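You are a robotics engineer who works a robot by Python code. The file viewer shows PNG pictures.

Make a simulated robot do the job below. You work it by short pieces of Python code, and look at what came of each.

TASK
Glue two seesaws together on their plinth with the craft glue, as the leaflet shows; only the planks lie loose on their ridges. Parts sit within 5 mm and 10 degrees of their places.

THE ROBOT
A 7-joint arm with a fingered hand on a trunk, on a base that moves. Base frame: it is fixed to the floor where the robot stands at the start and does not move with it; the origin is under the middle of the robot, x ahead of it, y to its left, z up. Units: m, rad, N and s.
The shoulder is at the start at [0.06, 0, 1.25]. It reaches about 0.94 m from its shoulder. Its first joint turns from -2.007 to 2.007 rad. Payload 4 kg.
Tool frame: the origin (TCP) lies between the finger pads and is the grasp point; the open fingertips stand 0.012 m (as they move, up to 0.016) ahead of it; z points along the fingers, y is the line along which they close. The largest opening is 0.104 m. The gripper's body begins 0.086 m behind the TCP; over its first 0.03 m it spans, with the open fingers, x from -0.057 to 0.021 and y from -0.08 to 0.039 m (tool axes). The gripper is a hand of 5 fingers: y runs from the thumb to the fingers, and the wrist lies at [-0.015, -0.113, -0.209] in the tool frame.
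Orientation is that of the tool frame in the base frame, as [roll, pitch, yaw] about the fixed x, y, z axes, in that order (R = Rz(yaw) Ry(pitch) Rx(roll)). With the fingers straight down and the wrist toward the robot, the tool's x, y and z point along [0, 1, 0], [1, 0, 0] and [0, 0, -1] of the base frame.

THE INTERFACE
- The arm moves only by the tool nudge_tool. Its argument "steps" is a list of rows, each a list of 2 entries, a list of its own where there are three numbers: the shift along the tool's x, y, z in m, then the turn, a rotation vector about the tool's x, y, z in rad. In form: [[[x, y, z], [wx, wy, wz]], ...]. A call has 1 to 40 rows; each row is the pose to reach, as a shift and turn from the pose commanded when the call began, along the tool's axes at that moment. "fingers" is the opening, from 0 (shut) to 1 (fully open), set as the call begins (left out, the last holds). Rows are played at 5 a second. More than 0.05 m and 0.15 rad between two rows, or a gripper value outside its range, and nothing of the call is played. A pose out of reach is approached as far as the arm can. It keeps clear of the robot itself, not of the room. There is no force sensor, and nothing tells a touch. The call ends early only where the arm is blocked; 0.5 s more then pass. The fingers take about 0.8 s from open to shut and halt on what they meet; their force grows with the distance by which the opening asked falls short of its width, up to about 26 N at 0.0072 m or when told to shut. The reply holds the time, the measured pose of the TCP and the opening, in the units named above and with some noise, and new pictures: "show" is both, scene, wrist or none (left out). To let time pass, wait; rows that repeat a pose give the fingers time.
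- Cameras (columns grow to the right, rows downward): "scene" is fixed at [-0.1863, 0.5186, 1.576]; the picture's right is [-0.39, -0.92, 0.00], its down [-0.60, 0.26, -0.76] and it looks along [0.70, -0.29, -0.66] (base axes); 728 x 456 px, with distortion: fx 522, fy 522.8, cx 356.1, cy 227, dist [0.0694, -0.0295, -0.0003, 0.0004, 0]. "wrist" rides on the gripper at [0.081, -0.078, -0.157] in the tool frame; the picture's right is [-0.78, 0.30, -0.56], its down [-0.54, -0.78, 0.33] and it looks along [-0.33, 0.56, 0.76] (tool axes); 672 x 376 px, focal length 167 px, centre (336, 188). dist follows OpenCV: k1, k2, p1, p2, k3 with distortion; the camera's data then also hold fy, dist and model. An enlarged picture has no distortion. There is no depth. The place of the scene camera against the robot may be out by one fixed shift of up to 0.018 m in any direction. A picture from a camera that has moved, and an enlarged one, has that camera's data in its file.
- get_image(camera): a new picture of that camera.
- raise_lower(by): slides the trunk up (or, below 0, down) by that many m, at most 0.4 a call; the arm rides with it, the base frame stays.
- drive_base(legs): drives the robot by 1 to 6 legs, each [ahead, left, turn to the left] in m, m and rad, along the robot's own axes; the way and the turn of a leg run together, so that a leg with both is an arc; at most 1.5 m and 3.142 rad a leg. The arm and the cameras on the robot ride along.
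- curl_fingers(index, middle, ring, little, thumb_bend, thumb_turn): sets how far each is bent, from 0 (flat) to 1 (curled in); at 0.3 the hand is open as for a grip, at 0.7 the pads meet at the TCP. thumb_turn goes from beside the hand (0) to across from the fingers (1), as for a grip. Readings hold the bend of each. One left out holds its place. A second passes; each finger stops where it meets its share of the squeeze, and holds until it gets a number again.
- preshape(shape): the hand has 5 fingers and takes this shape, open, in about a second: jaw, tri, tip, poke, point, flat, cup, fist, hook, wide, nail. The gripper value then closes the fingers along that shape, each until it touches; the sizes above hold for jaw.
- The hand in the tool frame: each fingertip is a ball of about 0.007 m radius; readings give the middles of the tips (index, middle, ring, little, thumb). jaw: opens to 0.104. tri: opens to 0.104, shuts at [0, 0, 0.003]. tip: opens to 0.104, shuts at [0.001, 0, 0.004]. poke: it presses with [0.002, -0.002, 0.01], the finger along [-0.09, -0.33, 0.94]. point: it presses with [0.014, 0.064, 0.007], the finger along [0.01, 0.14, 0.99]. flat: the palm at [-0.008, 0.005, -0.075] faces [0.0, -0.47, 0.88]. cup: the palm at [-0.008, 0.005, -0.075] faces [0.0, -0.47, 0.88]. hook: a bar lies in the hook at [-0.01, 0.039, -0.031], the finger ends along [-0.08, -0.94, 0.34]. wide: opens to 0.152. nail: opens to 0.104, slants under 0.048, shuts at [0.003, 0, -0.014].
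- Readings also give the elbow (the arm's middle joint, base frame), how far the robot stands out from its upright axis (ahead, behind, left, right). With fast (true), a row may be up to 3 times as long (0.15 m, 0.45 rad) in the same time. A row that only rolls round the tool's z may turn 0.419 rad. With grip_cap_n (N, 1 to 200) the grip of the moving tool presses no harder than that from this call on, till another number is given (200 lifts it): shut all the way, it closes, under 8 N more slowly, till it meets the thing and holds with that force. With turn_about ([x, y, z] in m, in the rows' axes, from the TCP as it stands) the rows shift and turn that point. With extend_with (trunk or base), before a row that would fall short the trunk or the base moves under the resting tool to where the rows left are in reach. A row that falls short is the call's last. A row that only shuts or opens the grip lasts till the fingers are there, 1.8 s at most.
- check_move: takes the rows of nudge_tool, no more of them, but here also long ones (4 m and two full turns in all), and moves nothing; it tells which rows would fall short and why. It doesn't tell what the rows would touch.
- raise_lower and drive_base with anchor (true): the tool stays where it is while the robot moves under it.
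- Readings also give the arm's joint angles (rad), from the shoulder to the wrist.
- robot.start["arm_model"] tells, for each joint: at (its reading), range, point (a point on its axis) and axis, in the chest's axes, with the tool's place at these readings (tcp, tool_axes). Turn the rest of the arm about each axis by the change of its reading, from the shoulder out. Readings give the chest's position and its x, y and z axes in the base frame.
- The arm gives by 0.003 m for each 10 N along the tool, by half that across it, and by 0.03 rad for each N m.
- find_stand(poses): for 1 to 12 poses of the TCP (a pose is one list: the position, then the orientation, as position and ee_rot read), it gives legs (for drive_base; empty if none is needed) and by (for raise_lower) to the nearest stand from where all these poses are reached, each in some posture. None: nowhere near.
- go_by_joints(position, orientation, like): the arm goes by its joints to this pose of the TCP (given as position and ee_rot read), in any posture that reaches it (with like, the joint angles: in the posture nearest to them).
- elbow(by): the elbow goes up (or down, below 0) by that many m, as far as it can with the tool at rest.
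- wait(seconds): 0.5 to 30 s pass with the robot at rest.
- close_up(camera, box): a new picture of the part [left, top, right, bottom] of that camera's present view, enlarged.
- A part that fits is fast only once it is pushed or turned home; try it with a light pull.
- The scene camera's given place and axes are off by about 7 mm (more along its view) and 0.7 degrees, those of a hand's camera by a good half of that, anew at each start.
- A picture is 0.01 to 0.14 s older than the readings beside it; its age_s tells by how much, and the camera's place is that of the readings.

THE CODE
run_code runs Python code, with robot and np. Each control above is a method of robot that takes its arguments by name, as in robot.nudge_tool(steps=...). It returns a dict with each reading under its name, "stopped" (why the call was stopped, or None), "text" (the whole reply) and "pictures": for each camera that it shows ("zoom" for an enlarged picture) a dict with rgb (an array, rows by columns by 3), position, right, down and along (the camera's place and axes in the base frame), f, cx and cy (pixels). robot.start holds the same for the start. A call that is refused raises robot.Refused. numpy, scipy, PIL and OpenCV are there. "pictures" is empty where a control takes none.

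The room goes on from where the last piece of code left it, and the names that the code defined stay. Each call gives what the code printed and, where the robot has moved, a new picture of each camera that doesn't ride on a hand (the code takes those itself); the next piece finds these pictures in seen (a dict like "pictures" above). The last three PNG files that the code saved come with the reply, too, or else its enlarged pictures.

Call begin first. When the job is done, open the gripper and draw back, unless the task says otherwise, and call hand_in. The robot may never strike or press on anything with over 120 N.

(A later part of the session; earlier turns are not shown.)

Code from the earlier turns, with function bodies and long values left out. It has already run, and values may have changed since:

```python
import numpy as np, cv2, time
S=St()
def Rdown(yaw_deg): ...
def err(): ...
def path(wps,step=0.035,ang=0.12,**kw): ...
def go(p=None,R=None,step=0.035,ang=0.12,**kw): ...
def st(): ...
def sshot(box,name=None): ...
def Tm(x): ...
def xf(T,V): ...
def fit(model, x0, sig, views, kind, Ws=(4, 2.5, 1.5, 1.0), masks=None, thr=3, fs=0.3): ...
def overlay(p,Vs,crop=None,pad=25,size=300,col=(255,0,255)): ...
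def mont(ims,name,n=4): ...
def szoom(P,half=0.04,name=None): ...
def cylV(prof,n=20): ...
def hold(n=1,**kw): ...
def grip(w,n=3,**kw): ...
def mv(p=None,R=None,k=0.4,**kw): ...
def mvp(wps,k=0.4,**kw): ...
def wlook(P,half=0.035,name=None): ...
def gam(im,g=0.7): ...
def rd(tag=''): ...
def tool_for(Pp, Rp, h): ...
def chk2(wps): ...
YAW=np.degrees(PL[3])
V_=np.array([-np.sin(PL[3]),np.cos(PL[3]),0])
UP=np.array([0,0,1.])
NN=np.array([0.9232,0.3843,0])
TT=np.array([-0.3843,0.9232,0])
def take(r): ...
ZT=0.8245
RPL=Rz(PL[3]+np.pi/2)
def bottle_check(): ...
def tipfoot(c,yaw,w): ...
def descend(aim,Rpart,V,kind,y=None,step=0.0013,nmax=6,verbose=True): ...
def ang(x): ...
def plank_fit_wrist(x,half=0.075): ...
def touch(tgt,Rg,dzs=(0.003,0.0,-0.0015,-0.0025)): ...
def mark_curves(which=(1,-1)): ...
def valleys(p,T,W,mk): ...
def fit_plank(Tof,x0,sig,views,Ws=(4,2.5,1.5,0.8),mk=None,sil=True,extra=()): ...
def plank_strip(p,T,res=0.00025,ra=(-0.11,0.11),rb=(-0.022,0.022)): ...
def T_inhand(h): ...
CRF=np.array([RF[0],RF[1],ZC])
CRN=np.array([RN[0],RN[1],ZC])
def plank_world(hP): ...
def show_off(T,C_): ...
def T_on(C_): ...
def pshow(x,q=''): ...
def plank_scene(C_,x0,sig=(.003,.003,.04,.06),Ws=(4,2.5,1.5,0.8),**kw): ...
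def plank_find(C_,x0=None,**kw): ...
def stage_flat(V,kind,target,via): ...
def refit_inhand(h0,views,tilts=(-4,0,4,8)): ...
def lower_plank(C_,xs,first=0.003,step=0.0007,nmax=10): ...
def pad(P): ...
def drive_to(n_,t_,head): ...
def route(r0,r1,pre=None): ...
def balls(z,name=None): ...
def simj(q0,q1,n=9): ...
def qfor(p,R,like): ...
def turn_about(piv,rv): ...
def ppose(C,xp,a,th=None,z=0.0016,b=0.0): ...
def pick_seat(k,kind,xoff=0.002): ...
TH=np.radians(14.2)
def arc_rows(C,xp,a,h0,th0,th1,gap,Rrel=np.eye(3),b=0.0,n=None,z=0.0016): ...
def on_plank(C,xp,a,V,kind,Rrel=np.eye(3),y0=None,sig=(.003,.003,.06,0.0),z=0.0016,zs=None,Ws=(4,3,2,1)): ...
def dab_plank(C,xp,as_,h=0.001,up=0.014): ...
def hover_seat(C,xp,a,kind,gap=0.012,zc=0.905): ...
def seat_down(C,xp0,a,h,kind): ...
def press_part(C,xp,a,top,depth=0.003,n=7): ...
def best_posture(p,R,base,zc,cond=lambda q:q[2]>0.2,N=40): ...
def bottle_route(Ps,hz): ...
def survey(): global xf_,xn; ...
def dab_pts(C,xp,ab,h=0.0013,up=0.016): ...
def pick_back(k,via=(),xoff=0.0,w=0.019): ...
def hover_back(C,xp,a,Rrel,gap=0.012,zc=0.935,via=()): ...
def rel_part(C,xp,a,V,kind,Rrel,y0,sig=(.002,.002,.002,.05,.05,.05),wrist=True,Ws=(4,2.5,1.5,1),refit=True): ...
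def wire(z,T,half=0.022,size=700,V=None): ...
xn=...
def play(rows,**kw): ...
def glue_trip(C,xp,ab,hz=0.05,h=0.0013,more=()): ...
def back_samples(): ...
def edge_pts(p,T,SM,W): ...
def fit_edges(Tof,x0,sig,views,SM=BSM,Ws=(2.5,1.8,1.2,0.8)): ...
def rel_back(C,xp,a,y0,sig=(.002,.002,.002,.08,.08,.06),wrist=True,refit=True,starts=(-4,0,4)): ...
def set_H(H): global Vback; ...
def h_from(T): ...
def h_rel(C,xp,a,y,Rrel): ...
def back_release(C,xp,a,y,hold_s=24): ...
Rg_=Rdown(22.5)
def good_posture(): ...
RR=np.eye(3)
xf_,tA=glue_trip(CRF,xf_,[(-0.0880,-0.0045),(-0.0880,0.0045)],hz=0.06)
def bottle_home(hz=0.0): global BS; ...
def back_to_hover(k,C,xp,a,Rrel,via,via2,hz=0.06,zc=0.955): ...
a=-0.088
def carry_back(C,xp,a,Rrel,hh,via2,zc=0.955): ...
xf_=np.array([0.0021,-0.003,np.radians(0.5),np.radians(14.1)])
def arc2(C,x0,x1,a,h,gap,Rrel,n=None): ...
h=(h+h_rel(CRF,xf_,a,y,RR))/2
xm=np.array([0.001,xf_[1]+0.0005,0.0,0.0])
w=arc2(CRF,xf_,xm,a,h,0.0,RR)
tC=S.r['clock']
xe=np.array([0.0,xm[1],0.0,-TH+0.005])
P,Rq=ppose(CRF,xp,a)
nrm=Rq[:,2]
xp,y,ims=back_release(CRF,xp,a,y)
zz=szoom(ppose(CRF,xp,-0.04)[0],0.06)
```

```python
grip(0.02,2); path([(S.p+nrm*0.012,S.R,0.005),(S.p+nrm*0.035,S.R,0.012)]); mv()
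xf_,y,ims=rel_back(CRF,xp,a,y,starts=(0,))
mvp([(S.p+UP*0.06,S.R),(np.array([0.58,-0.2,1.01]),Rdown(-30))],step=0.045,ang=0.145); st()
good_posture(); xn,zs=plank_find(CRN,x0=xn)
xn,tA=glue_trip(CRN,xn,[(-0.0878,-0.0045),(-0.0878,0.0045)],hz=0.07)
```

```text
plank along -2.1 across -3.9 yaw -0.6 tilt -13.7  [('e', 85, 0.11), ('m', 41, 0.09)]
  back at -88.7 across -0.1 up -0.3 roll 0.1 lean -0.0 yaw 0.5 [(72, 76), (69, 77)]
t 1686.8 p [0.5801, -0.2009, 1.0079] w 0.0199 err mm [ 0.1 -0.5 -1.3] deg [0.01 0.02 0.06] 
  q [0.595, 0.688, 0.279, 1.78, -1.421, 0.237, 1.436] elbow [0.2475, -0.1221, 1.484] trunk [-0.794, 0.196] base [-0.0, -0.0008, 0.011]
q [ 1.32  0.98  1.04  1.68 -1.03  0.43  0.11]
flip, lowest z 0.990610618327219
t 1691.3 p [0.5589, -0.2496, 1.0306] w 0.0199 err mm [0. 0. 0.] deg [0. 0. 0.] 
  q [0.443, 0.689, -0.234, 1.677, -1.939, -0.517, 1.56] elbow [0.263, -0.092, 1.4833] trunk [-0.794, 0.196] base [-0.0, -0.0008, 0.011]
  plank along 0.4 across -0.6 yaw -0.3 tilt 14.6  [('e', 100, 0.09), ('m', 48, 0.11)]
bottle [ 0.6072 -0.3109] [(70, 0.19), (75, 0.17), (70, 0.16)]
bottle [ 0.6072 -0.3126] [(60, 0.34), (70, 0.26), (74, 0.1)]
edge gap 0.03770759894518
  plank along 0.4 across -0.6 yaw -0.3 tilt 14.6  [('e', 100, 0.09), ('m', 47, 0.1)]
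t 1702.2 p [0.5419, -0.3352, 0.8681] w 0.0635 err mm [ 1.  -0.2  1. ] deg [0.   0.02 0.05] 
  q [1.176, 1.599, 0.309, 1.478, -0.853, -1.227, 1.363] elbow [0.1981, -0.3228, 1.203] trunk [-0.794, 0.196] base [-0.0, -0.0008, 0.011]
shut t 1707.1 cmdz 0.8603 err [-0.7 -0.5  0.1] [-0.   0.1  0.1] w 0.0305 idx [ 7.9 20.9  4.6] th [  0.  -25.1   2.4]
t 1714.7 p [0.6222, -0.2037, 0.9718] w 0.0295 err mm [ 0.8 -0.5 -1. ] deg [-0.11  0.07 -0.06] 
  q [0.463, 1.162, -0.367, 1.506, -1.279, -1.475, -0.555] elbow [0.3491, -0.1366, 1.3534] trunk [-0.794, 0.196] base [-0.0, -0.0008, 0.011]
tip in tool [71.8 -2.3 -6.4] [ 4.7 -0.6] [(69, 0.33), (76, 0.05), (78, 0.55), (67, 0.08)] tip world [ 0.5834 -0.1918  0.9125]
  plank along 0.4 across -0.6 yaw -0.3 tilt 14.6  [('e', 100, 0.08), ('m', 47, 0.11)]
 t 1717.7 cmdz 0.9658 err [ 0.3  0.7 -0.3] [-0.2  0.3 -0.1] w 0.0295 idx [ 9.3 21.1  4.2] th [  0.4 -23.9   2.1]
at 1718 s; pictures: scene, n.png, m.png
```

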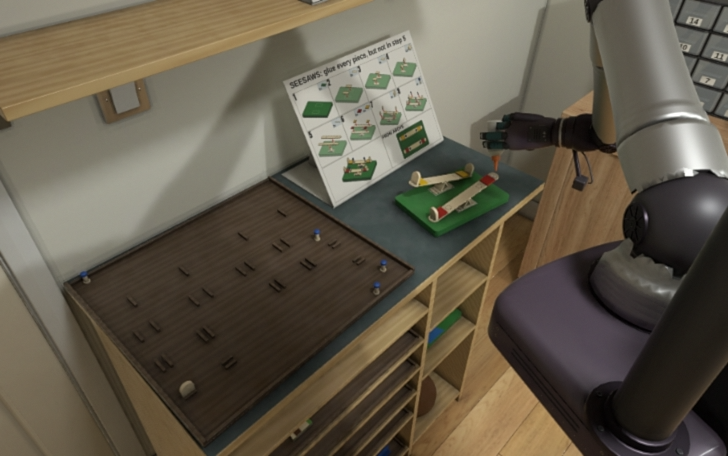

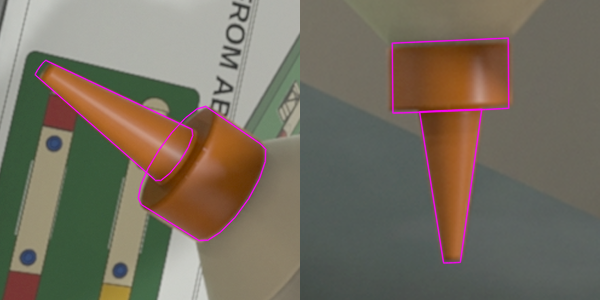

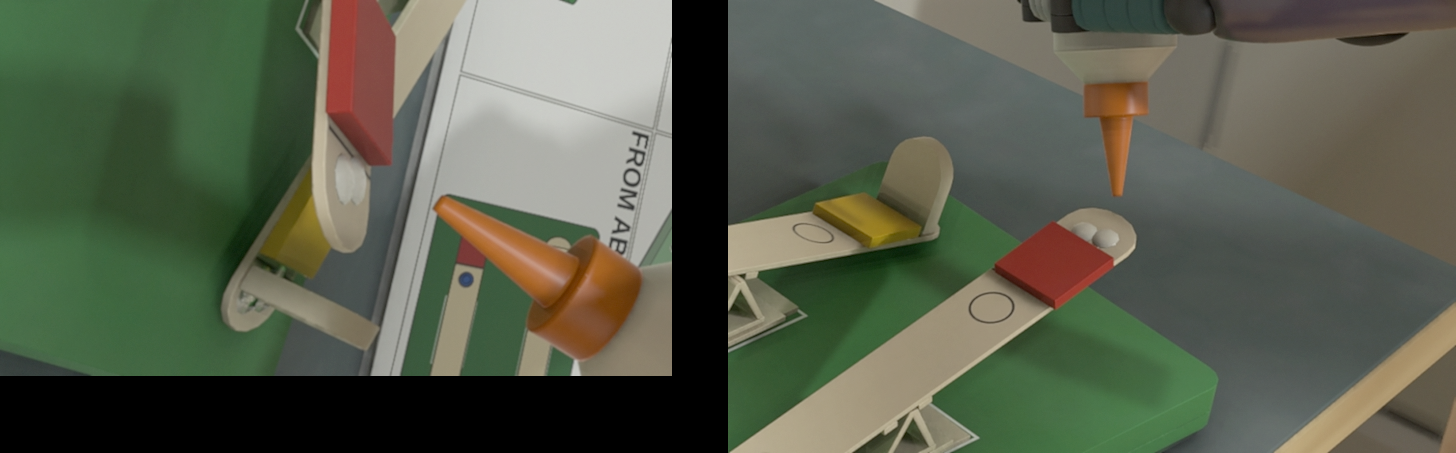

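```python
z=bottle_home(hz=0.07); xb_,imb=bottle_check()
S.r=robot.preshape(shape='tip'); xn,zs=plank_find(CRN,x0=xn)
try: im=pick_back('b1',via=[(np.array([0.54,0.0,1.0]),Rdown(15)),(np.array([0.5,0.25,0.97]),Rg_)])
except AssertionError as e: print('assert',e, S.p)
assert S.p[2]>0.885
zw=wlook(S.p-UP*0.01,0.03); zs=szoom(S.p-UP*0.01,0.03); best=None
for l in (-10,-4,2,8,14):
    hh,q=fit_edges(T_inhand,[0,0.001+0.02*np.radians(l),-0.023,np.radians(l),0,np.pi/2],(.002,.002,.002,.08,.08,.08),[zw,zs]); s_=sum(v[0] for v in q)
    if best is None or s_>best[0]: best=(s_,hh,q)
_,hh,q=best; print((hh[:3]*1000).round(1),np.degrees(hh[3:]).round(1),q)
mont([wire(zs,T_inhand(hh),size=450),wire(zw,T_inhand(hh),size=450),imb],'n.png',3)
assert best[0]>70
hh=(hh+np.array([0.001,0.002,-0.0235,0.08,0,np.pi/2]))/2
P,Rq=ppose(CRN,xn,a); pt,Rt=tool_for(P+Rq[:,2]*0.012,Rq@RR,hh)
mvp([(np.array([S.p[0],S.p[1],0.93]),S.R),(np.array([0.52,0.1,0.965]),Rdown(-20)),(np.array([pt[0],pt[1],0.955]),Rt)],step=0.045,ang=0.145); st()
if S.r['elbow'][1]>0.05: take(robot.elbow(by=0.2)); st()
mv(pt,Rt,step=0.018); mv(); rd()
xp2,y,ims=rel_back(CRN,xn,a,[0,0,0.012,0,0,0],starts=(-8,-4,0,4,8))
mont(ims,'m.png',4); print('open',S.r['clock']-tA)
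```

```text
0.002 t 1725.7 cmdz 0.8623 err [-0.5 -1.1  0.2] [-0.   0.3 -0.2] w 0.0295 idx [ 9.3 21.1  4.2] th [  0.4 -23.9   2.1]
-0.001 t 1726.3 cmdz 0.8593 err [-1.3 -1.7  1.2] [ 0.   0.2 -0.1] w 0.0296 idx [ 9.  21.5  5.2] th [  1.3 -23.4   2.5]
-0.003 t 1726.8 cmdz 0.8573 err [0.4 0.3 1.6] [-0.1  0.2 -0.2] w 0.0296 idx [ 9.  21.5  5.2] th [  1.3 -23.4   2.5]
bottle(scene) [ 0.6067 -0.314 ] [(59, 0.28), (47, 0.24), (64, 0.06)]
  plank along 2.2 across -0.5 yaw -0.5 tilt 14.3  [('e', 97, 0.08), ('m', 47, 0.11)]
fit [0.348  0.5546 0.8245] 22.0 [(47, 0.03)] moved [ 0.4 -0.1]
shut t 1743.2 cmdz 0.8490 err [-1.5 -2.   0.9] [ 0.   0.1 -0.1] w 0.0017 idx [1.4 6.6 4.2] th [ 0.4 -9.5  2.5]
up t 1744.6 cmdz 0.8890 err [-1.8  0.2 -1.4] [ 0.1 -0.  -0.1] w 0.0017 idx [1.4 6.6 4.2] th [ 0.4 -9.5  2.5]
[  1.1   1.1 -23.6] [ 1.9 -0.4 92.2] [(67, 73), (24, 41)]
t 1749.1 p [0.582, -0.1815, 0.956] w 0.0018 err mm [ 1.  -0.3  0.6] deg [-0.24  0.02  0.09] 
  q [-0.691, 1.442, -1.162, 1.606, 0.4, 0.524, 1.326] elbow [0.3249, 0.2272, 1.2593] trunk [-0.794, 0.196] base [-0.0, -0.0008, 0.011]
t 1751.4 p [0.5806, -0.1822, 0.9557] w 0.0018 err mm [0. 0. 0.] deg [0. 0. 0.] 
  q [-0.154, 0.981, -0.276, 1.609, -1.147, 0.799, 2.37] elbow [0.3454, 0.0465, 1.4084] trunk [-0.794, 0.196] base [-0.0, -0.0008, 0.011]
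 t 1753.6 cmdz 0.9231 err [ 0.5 -0.2 -0.2] [ 0. -0.  0.] w 0.0018 idx [1.4 6.6 4.2] th [ 1.1 -9.2  2.6]
  plank along 2.2 across -0.5 yaw -0.6 tilt 14.3  [('e', 77, 0.08), ('m', 48, 0.14)]
  back at -88.1 across -1.4 up 12.3 roll 0.6 lean -0.2 yaw 0.5 [(65, 74), (60, 61)]
open 35.899999999999864
at 1754 s; pictures: scene, n.png, m.png
```

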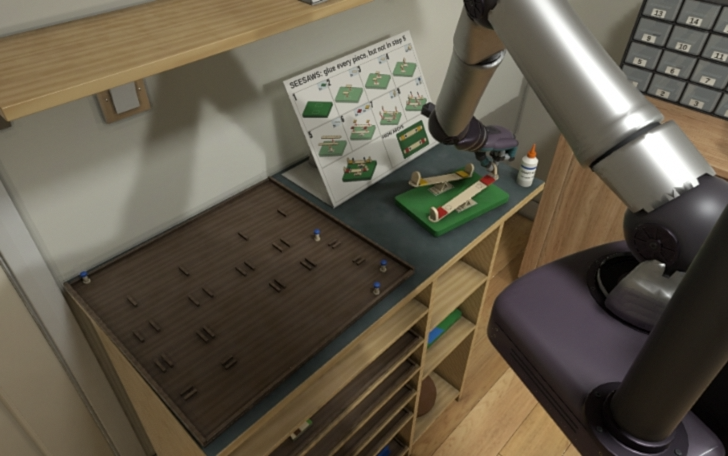

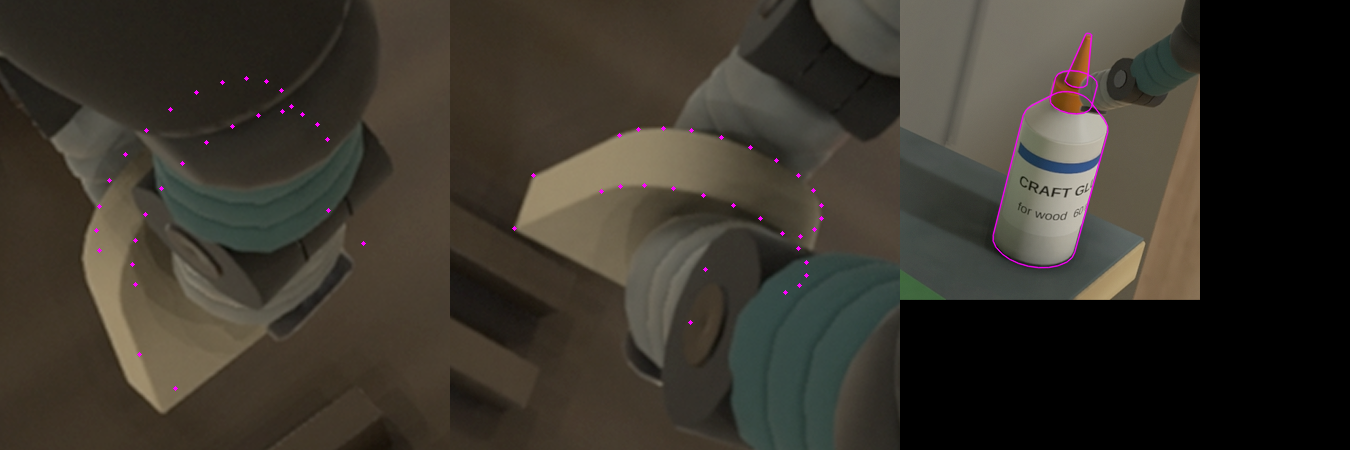

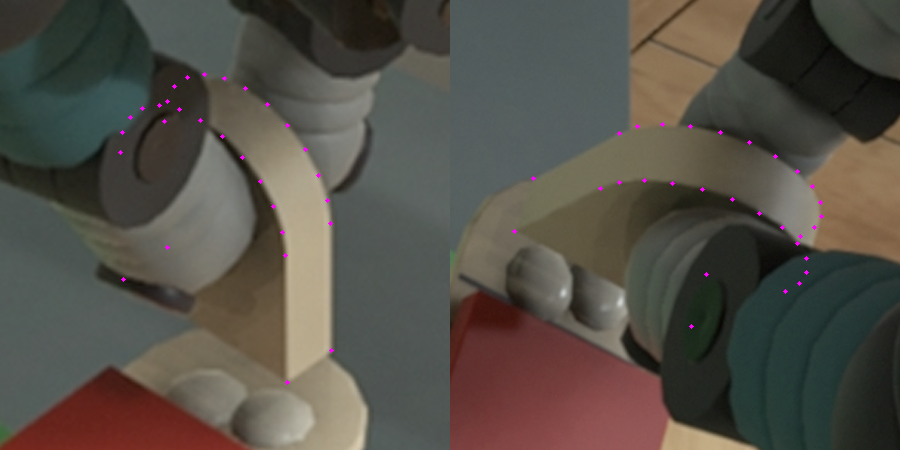

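```python
h=h_rel(CRN,xn,a,y,RR); a=-0.0874
path(arc_rows(CRN,xn,a,h,xn[3],xn[3],0.004,Rrel=RR)[:1]); hold(1); rd()
xp2,y,ims=rel_back(CRN,xn,a,[0,0,0.004,0,0,0])
mont(ims,'n.png',2)
assert abs(y[0])<0.002 and abs(y[1])<0.002 and np.abs(y[3:]).max()<0.07
h=(h+h_rel(CRN,xn,a,y,RR))/2
xm=np.array([0.001,xn[1]+0.0005,0.0,0.0]); xe=np.array([0.0,xm[1],0.0,-TH+0.005])
w=arc2(CRN,xn,xm,a,h,0.0,RR); t=chk2([v[:2] for v in w+arc2(CRN,xm,xe,a,h,0.0,RR)]); print(t); assert t.startswith('every')
path(w); rd('level'); tC=S.r['clock']; print('open',tC-tA)
xp,y,ims=rel_back(CRN,xm,a,[0,0,0.0,0,0,0])
mont(ims,'m.png',2)
```

```text
t 1754.8 cmdz 0.9148 err [-1.8  1.   0.6] [-0.2  0.3  0.4] w 0.0018 idx [1.4 6.6 4.2] th [ 1.1 -9.2  2.6]
  plank along 2.2 across -0.5 yaw -0.6 tilt 14.4  [('e', 75, 0.07), ('m', 52, 0.14)]
  back at -87.8 across 0.9 up 2.0 roll 0.2 lean -0.4 yaw -3.1 [(55, 70), (51, 59)]
every row is in reach
level t 1756.9 cmdz 0.8912 err [-0.3  0.4  0.1] [0.1 0.1 0.2] w 0.0004 idx [1.4 6.6 4.2] th [-0.5 -8.5  2.6]
open 39.200000000000045
  plank along 0.2 across -0.7 yaw 0.6 tilt -0.4  [('e', 90, 0.08), ('m', 49, 0.14)]
  back at -86.3 across 1.6 up 0.7 roll 1.0 lean 1.0 yaw 0.4 [(43, 53), (50, 50)]
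at 1757 s; pictures: scene, n.png, m.png
```

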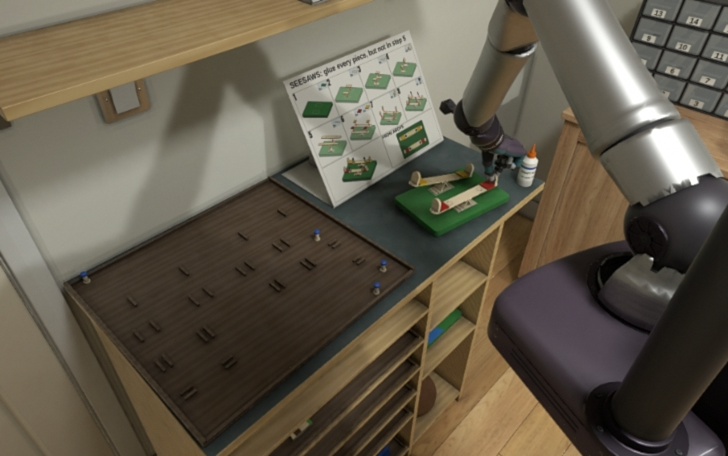

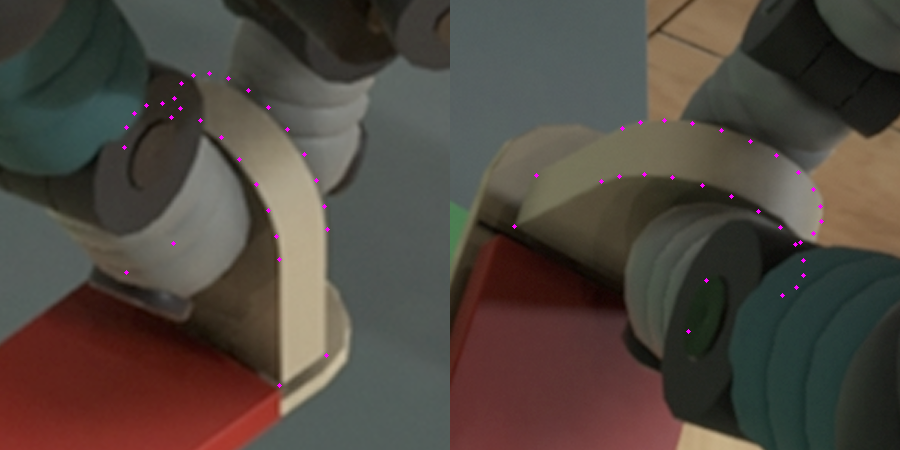

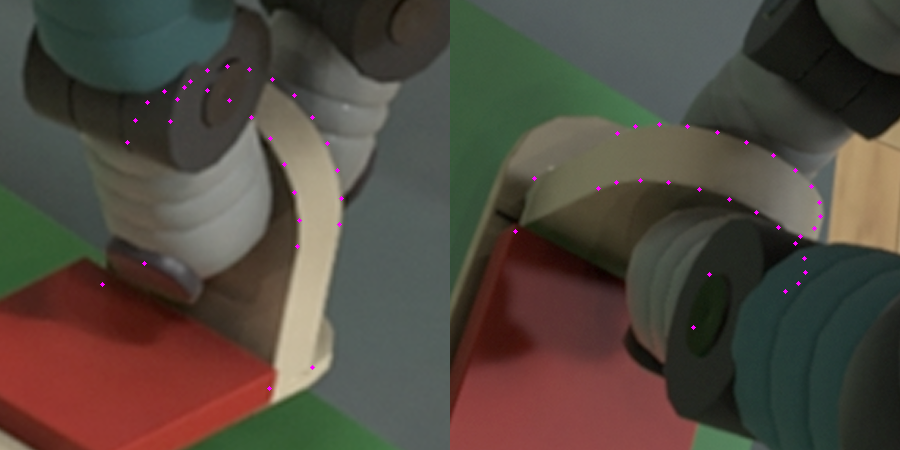

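```python
xe=np.array([-0.0005,xm[1]-0.0005,0.0,-TH+0.005])
path(arc2(CRN,xm,xe,a,h,0.0,RR)[1:]); rd('down')
xp,y,ims=rel_back(CRN,xe,a,[0.0005,0.001,0.0005,0,0,0]); mont(ims,'n.png',2)
P,Rq=ppose(CRN,xp,a); nrm=Rq[:,2]
if np.abs(y[3:5]).max()>0.04: turn_about(P+Rq@y[:3],-Rq@np.array([y[3],y[4],0])*0.8)
for i in range(3):
    go(S.p-nrm*0.0011); hold(1); rd(i); xp,y,ims=rel_back(CRN,xp,a,y*[1,1,1,0.5,0.5,1],starts=(0,))
    if err()[0]@nrm>2.2: break
mont(ims,'m.png',2)
```

```text
down t 1758.9 cmdz 0.8697 err [-1.3  0.2  0.8] [-0.1 -0.1  0.1] w 0.0004 idx [1.4 6.6 4.2] th [-0.5 -8.5  2.6]
  plank along -0.3 across -1.1 yaw -0.1 tilt -14.2  [('e', 92, 0.11), ('m', 40, 0.17)]
  back at -87.2 across 0.8 up -0.5 roll 0.8 lean -0.8 yaw -0.2 [(47, 55), (55, 61)]
0 t 1759.5 cmdz 0.8686 err [-1.1  0.1  1.5] [ 0.  -0.2  0. ] w 0.0004 idx [1.4 6.6 4.2] th [-0.5 -8.5  2.6]
  plank along -0.1 across -1.2 yaw -0.0 tilt -14.1  [('e', 93, 0.1), ('m', 40, 0.13)]
  back at -87.4 across 0.8 up -0.0 roll 1.1 lean 0.7 yaw 0.5 [(48, 54), (62, 66)]
1 t 1760.2 cmdz 0.8675 err [-0.7 -0.1  2.5] [ 0.  -0.2  0. ] w 0.0004 idx [1.4 6.6 4.2] th [-0.5 -8.5  2.6]
  plank along 0.1 across -1.1 yaw -0.0 tilt -14.1  [('e', 93, 0.12), ('m', 40, 0.12)]
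  back at -87.6 across 0.7 up -0.3 roll 1.6 lean 1.3 yaw 0.7 [(49, 54), (63, 65)]
at 1760 s; pictures: scene, n.png, m.png
```

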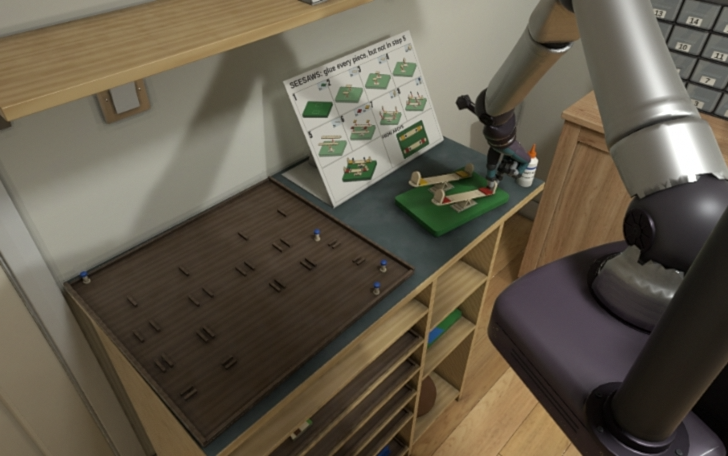

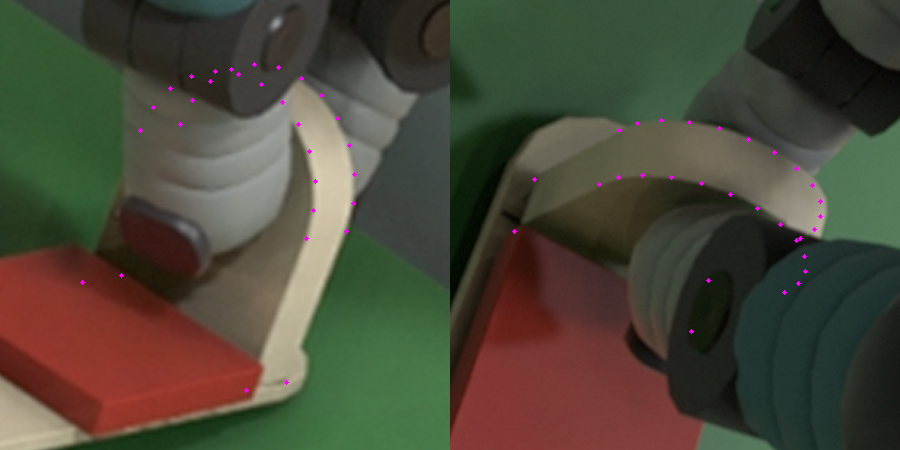

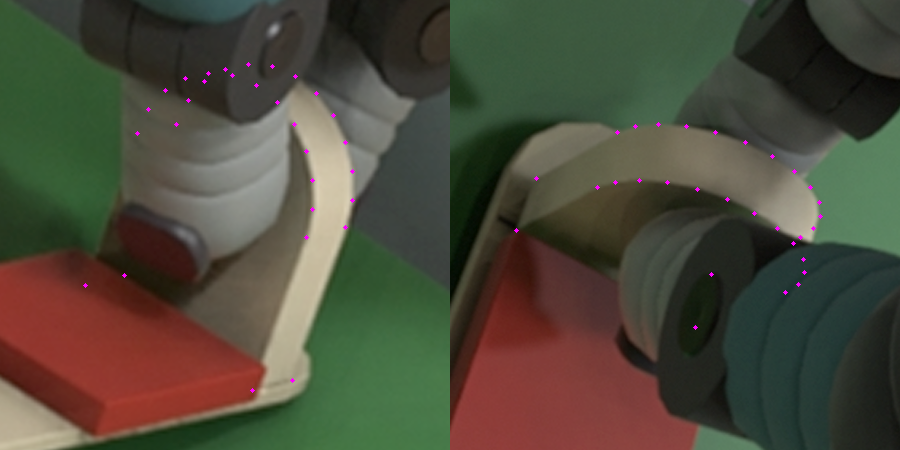

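```python
xp,y,ims=back_release(CRN,xp,a,y)
zz=szoom(ppose(CRN,xp,-0.04)[0],0.06)
mont(ims+[gam(zz['rgb'])],'m.png',2)
```

```text
held t 1784.2 cmdz 0.8675 err [-2.3  1.2  1.4] [ 0.  -0.2  0. ] w 0.0026 idx [1.4 6.6 4.2] th [ 1.3 -9.1  2.9]
open t 1786.8 cmdz 0.8690 err [-1.9  1.6 -0.8] [-0.  -0.3 -0.1] w 0.0109 idx [-0.4 13.5  5.3] th [ -0.2 -14.2   3.1]
  plank along -1.7 across -1.4 yaw -0.4 tilt -13.8  [('e', 95, 0.13), ('m', 40, 0.13)]
  plank along -1.8 across -1.4 yaw -0.4 tilt -13.8  [('e', 93, 0.13), ('m', 42, 0.13)]
  back at -86.8 across 1.0 up 0.7 roll 2.4 lean -1.2 yaw 1.0 [(33, 46), (49, 63)]
at 1787 s; pictures: scene, m.png
```

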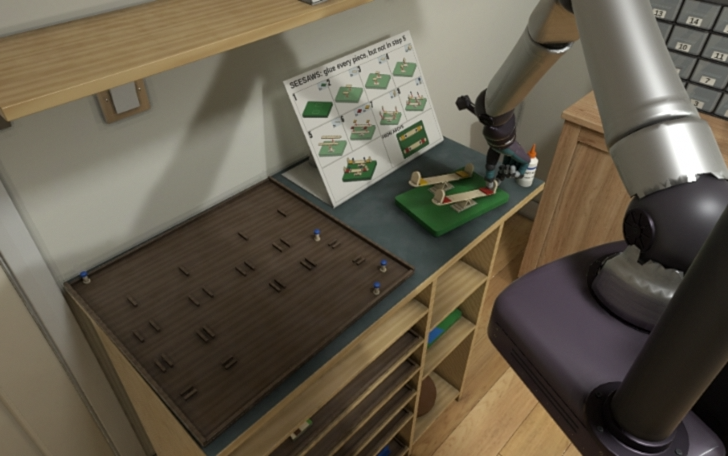

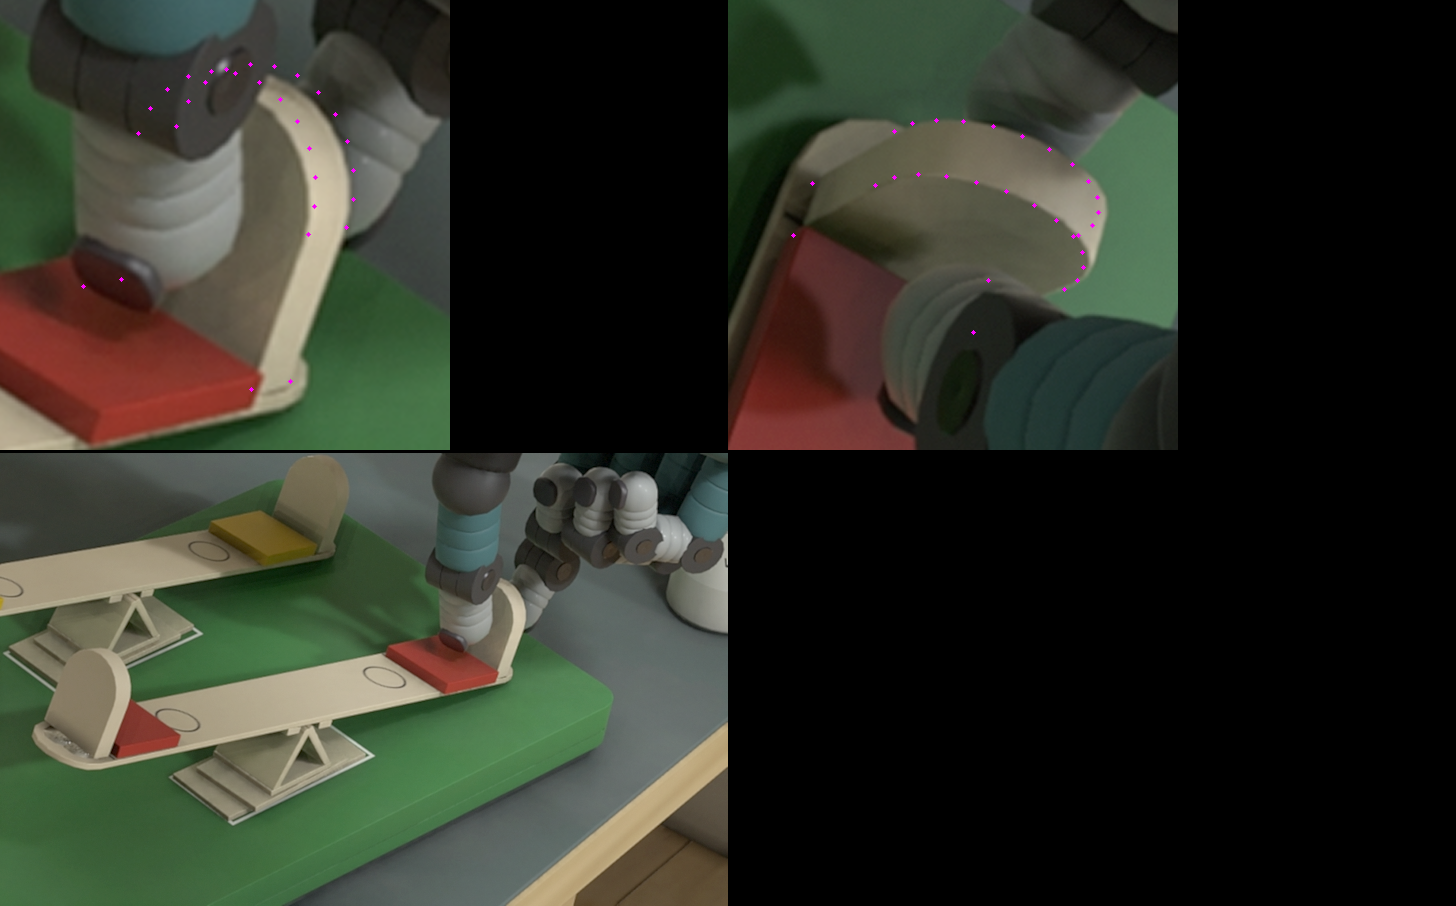

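```python
grip(0.02,2); path([(S.p+nrm*0.012,S.R,0.005),(S.p+nrm*0.035,S.R,0.012)]); mv()
xn,y,ims=rel_back(CRN,xp,a,[0,0.001,0,0,0,0],starts=(0,))
mvp([(S.p+UP*0.06,S.R),(np.array([0.61,-0.13,0.99]),Rdown(-20)),(np.array([0.63,-0.10,0.98]),Rdown(YAW))],step=0.045,ang=0.145); S.r=robot.preshape(shape='nail'); st()
xf_,zf=plank_find(CRF,x0=xf_)
Tf=T_on(CRF)(xf_); hN=[-0.005,0.001,0.0075,0,np.radians(-6),0]
pt,Rt=tool_for(Tf[0],Tf[1],hN)
mvp([(pt+UP*0.07,Rt),(pt+UP*0.02,Rt,0.015)],fingers=0.033/0.104); mv(); rd()
zw=wlook(CRF+0.03*V_,0.06)
xw_,q=fit_plank(T_on(CRF),xf_,(.003,.003,.04,.02),[zw]); pshow(xw_,q)
Tf=T_on(CRF)(np.r_[xf_[0],(xf_[1]+xw_[1])/2,xf_[2:]]); pt,Rt=tool_for(Tf[0],Tf[1],hN)
go(pt+UP*0.006,Rt,step=0.007); za=wlook(CRF,0.03); zb=szoom(CRF,0.02)
mont([gam(za['rgb']),gam(zb['rgb'])],'m.png',2); rd()
```

```text
plank along -1.8 across -1.4 yaw -0.4 tilt -13.8  [('e', 91, 0.12), ('m', 40, 0.12)]
  back at -87.0 across 1.0 up -0.4 roll 2.4 lean -0.6 yaw 1.1 [(60, 75), (47, 77)]
t 1794.5 p [0.629, -0.0982, 0.9792] w 0.0911 err mm [-0.6  1.1 -0.4] deg [-0.01  0.23 -0.02] 
  q [0.873, 1.014, 0.836, 1.634, -1.182, 0.298, 0.368] elbow [0.2553, -0.2284, 1.3996] trunk [-0.794, 0.196] base [-0.0, -0.0008, 0.011]
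  plank along -2.2 across -4.0 yaw -0.7 tilt -13.7  [('e', 84, 0.11), ('m', 41, 0.09)]
 t 1797.7 cmdz 0.8784 err [ 0.1  0.  -0.1] [0.1 0.  0. ] w 0.0332 idx [  1.9  24.3 -14.4] th [  1.4 -23.9 -14.9]
  plank along -1.7 across -4.5 yaw -0.2 tilt -14.5  [('e', 59, 0.14), ('m', 21, 0.14)]
 t 1798.6 cmdz 0.8646 err [ 0.5 -0.4 -0.2] [0.2 0.1 0. ] w 0.0327 idx [  1.9  24.3 -14.4] th [  1.4 -23.9 -14.9]
at 1799 s; pictures: scene, m.png
```

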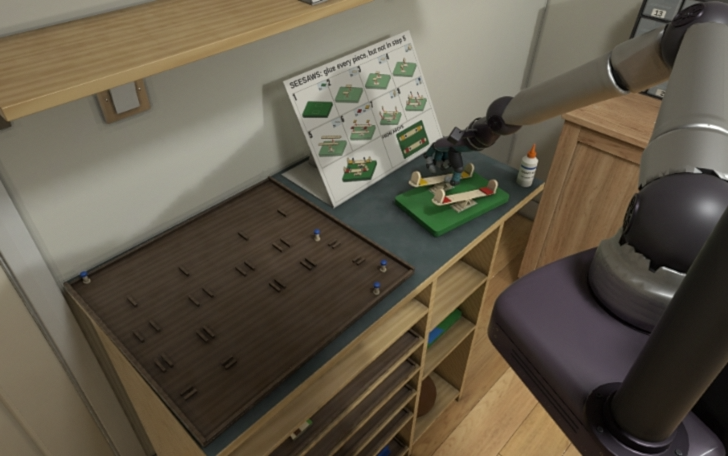

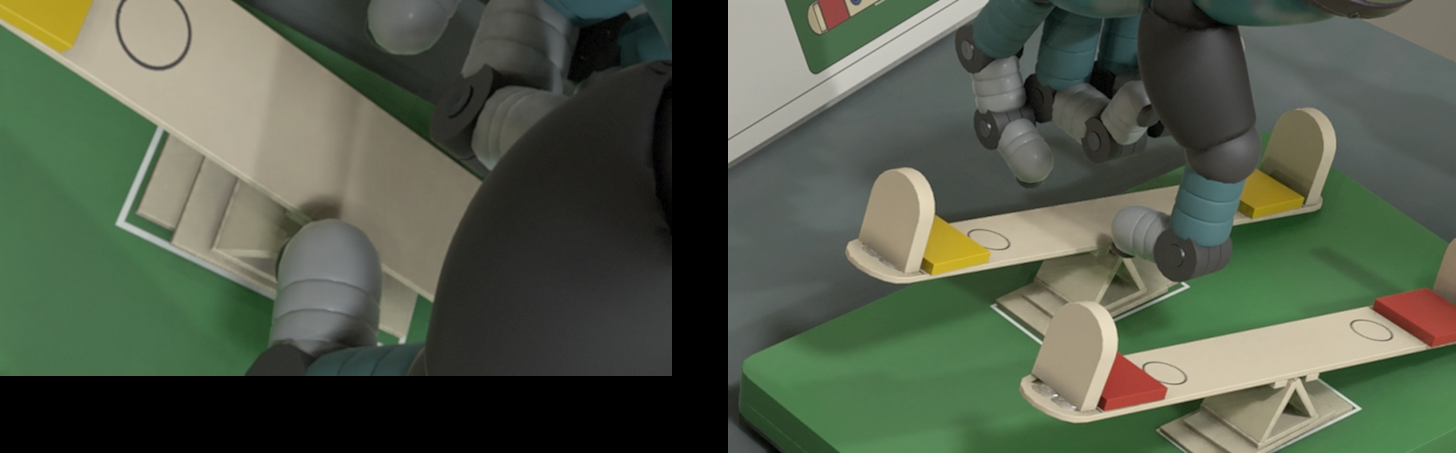

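```python
hN=[-0.0085,0.001,0.0072,0,np.radians(-6),0]; pt,Rt=tool_for(Tf[0],Tf[1],hN)
path([(pt+UP*0.006,Rt),(pt+UP*0.0002,Rt,0.003)]); rd(); xs,zs=plank_find(CRF,x0=xf_)
hold(2,fingers=0.0,grip_cap_n=3); hold(1); rd('shut'); xs,zs=plank_find(CRF,x0=xs)
assert S.r['gripper_width']>0.014
go(S.p+UP*0.0005)
for i in range(4):
    d=np.array([-0.0008,0.0005])-np.array(xs[:2])
    if abs(d[1])<0.0008: break
    go(S.p+RPL[:,1]*np.clip(d[1],-0.0025,0.0025)+RPL[:,0]*np.clip(d[0],-0.0006,0.0006),step=0.002); hold(1); xs,zs=plank_find(CRF,x0=xs); rd()
z2=szoom(CRF,0.02); z3=wlook(CRF,0.03)
mont([gam(z3['rgb']),gam(z2['rgb'])],'m.png',2)
```

```text
t 1799.8 cmdz 0.8596 err [-0.4  0.8 -0.4] [0.2 0.1 0. ] w 0.0327 idx [  1.9  24.3 -14.4] th [  1.4 -23.9 -14.9]
  plank along 0.5 across -3.8 yaw 2.1 tilt -15.8  [('e', 67, 0.08), ('m', 23, 0.16)]
shut t 1801.6 cmdz 0.8596 err [-0.3  0.7 -0.1] [0.2 0.1 0. ] w 0.0184 idx [  3.5  17.9 -12.7] th [  2.7 -18.8 -15.4]
  plank along -2.6 across -4.9 yaw -1.5 tilt 0.5  [('e', 67, 0.19), ('m', 27, 0.25)]
  plank along -1.5 across -2.9 yaw -1.4 tilt -0.2  [('e', 69, 0.23), ('m', 30, 0.21)]
 t 1802.9 cmdz 0.8601 err [ 0.3  1.  -0.3] [0.2 0.1 0. ] w 0.0185 idx [  3.5  17.9 -12.7] th [  2.7 -18.8 -15.4]
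  plank along -1.0 across 0.3 yaw -1.6 tilt -0.1  [('e', 64, 0.21), ('m', 29, 0.21)]
 t 1803.9 cmdz 0.8601 err [-0.8  0.5  0. ] [0.2 0.1 0. ] w 0.0185 idx [  3.5  17.9 -12.7] th [  2.7 -18.8 -15.4]
at 1804 s; pictures: scene, m.png
```

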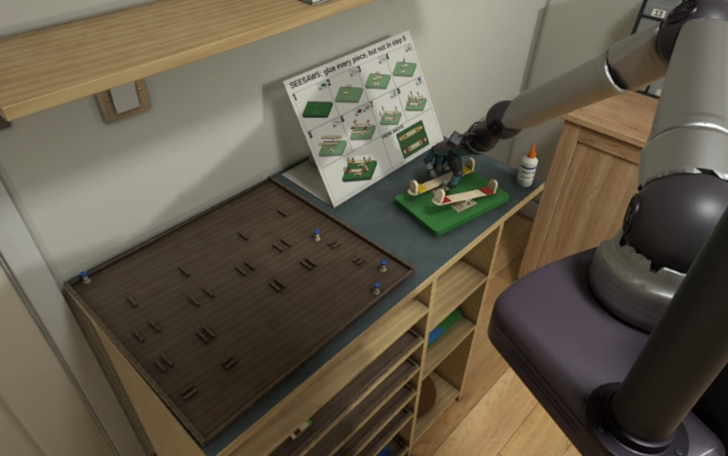

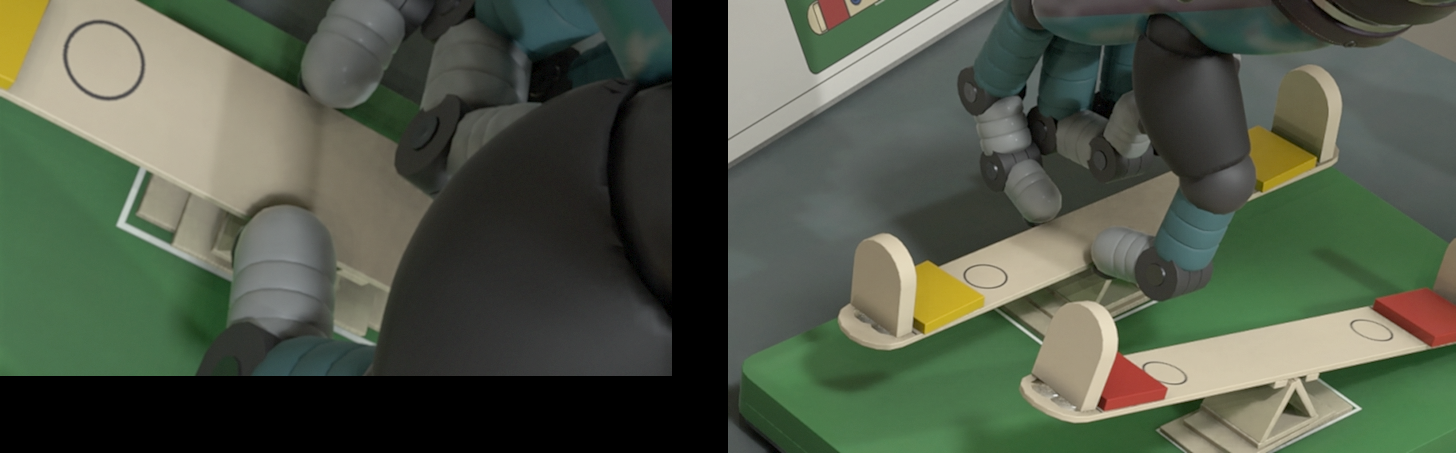

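```python
turn_about(CRF,UP*np.radians(1.3)); go(S.p+RPL[:,0]*0.001-UP*0.0004); hold(1); xs,zs=plank_find(CRF,x0=xs*[1,1,0,1]); rd()
grip(0.034,3); xs,zs=plank_find(CRF,x0=xs); rd()
z2=szoom(CRF,0.02); z3=wlook(CRF,0.03); mont([gam(z3['rgb']),gam(z2['rgb'])],'n.png',2)
go(S.p+UP*0.004,step=0.004); xs2,zs=plank_find(CRF,x0=xs)
assert abs(xs2[1]-xs[1])<0.0015
go(S.p+UP*0.010,step=0.005); mv(S.p+UP*0.08,step=0.025); mv([0.58,-0.18,1.0],Rdown(YAW))
xf_,zf=plank_find(CRF); xn,zs=plank_find(CRN,x0=xn)
mont([gam(zs['rgb']),gam(zf['rgb'])],'m.png',2)
```

```text
plank along -1.0 across -0.2 yaw -0.1 tilt 1.1  [('e', 63, 0.2), ('m', 28, 0.22)]
 t 1805.3 cmdz 0.8597 err [0.8 0.2 0.4] [ 0.  -0.1  0.2] w 0.0185 idx [  3.5  17.9 -12.7] th [  2.7 -18.8 -15.4]
  plank along -0.7 across 0.3 yaw -0.2 tilt 1.7  [('e', 68, 0.11), ('m', 28, 0.2)]
 t 1807.1 cmdz 0.8597 err [0.8 0.2 0.3] [ 0.  -0.1  0.2] w 0.034 idx [  2.3  23.8 -13.7] th [  1.7 -24.7 -15. ]
  plank along -0.8 across 0.3 yaw -0.2 tilt 1.7  [('e', 72, 0.13), ('m', 27, 0.22)]
  plank along 0.5 across 0.2 yaw 1.2 tilt 0.2  [('e', 84, 0.13), ('m', 45, 0.12)]
  plank along -1.8 across -1.4 yaw -0.4 tilt -13.8  [('e', 90, 0.15), ('m', 40, 0.13)]
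at 1812 s; pictures: scene, n.png, m.png
```

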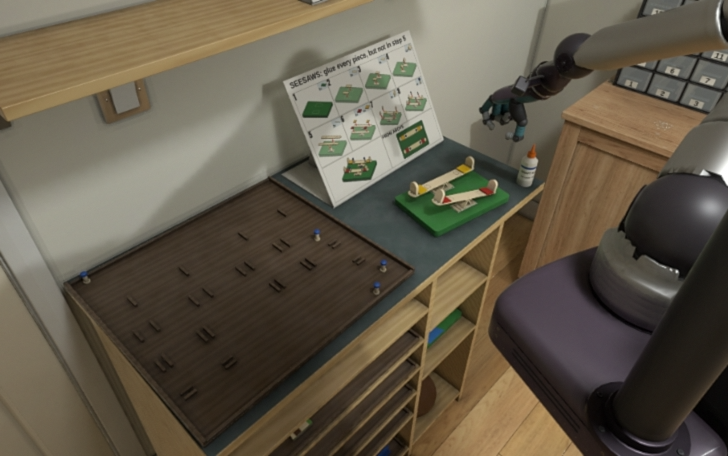

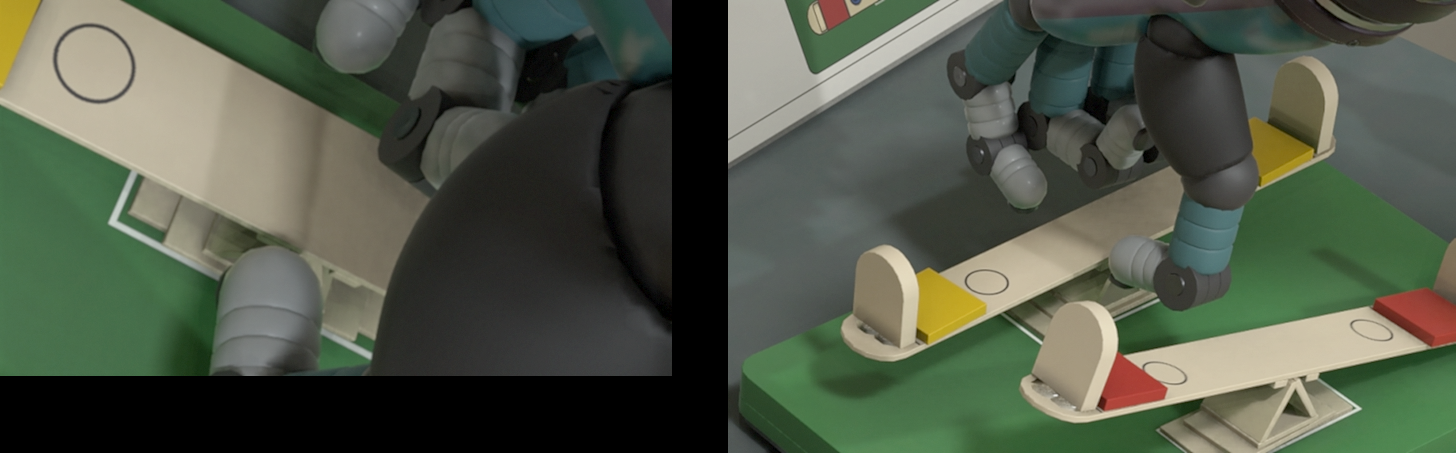

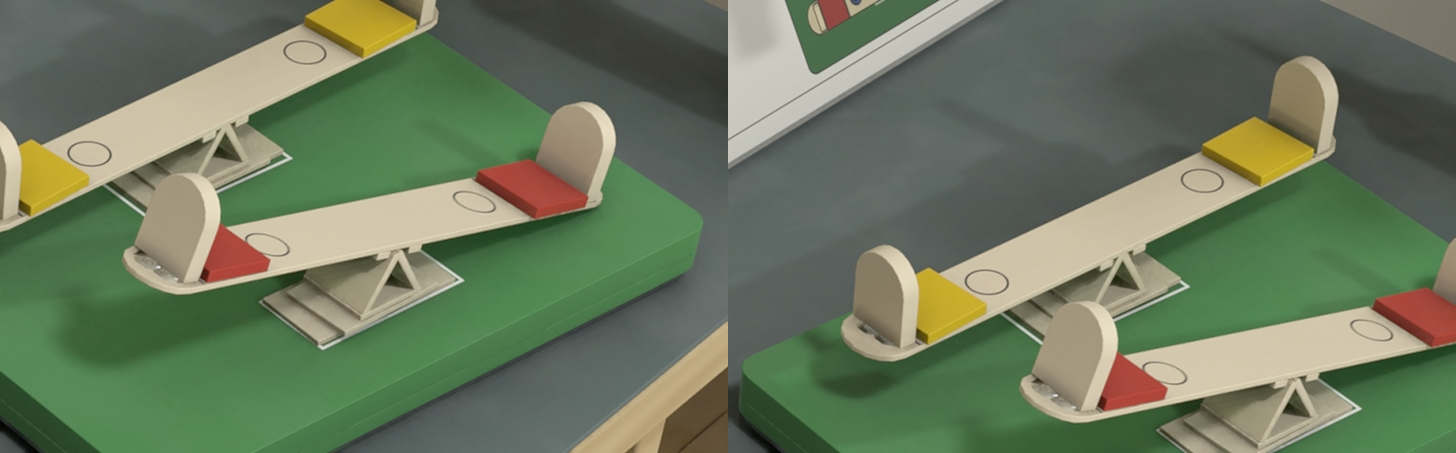

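```python
z1=szoom(np.array([0.674,0.687,ZT+0.01]),0.04); z2=sshot([0,130,260,330]); z3=szoom(np.array([0.44,0.165,ZT+0.01]),0.03)
Vhead=cylV([(0.006,0.019),(0.006,0.0255),(0.0045,0.027)],24); Vstem=cylV([(0.004,0.003),(0.004,0.019)],16); Vfoot=cylV([(0.006,0),(0.006,0.003)],24)
XP={}
ims=[]
for k,p0 in (('p1',(0.674,0.687)),('p2',(0.607,0.236)),('p3',(0.465,0.146)),('p4',(0.416,0.185))):
    z=szoom(np.array([*p0,ZT+0.012]),0.03)
    m=lambda x:[xf(Tm(x),Vhead),xf(Tm(x),Vfoot)]
    x,q=fit(m,[*p0,ZT,0,0,0],[.004,.004,0,0,0,0],[z],['blue','wood'],Ws=(5,3,2,1)); XP[k]=x; print(k,x[:2],'n,t',NN@x[:3],TT@x[:3],q)
    ims.append(overlay(z,m(x)+[xf(Tm(x),Vstem)],size=360))
mont(ims,'n.png',4); mont([gam(z1['rgb'],0.6),gam(z2['rgb'],0.6)],'m.png',2)
```

```text
p1 [0.6763 0.6904] n,t 0.8897219665367784 0.37748472060124 [(53, 0.06), (58, 0.05)]
p2 [0.6111 0.2351] n,t 0.6544674894960978 -0.01782323189505386 [(55, 0.07), (56, 0.07)]
p3 [0.4687 0.1455] n,t 0.4886377073263415 -0.04580801173716642 [(56, 0.07), (59, 0.06)]
p4 [0.4191 0.1849] n,t 0.4579783071543268 0.009669444857376835 [(57, 0.07), (63, 0.08)]
at 1812 s; pictures: n.png, m.png
```

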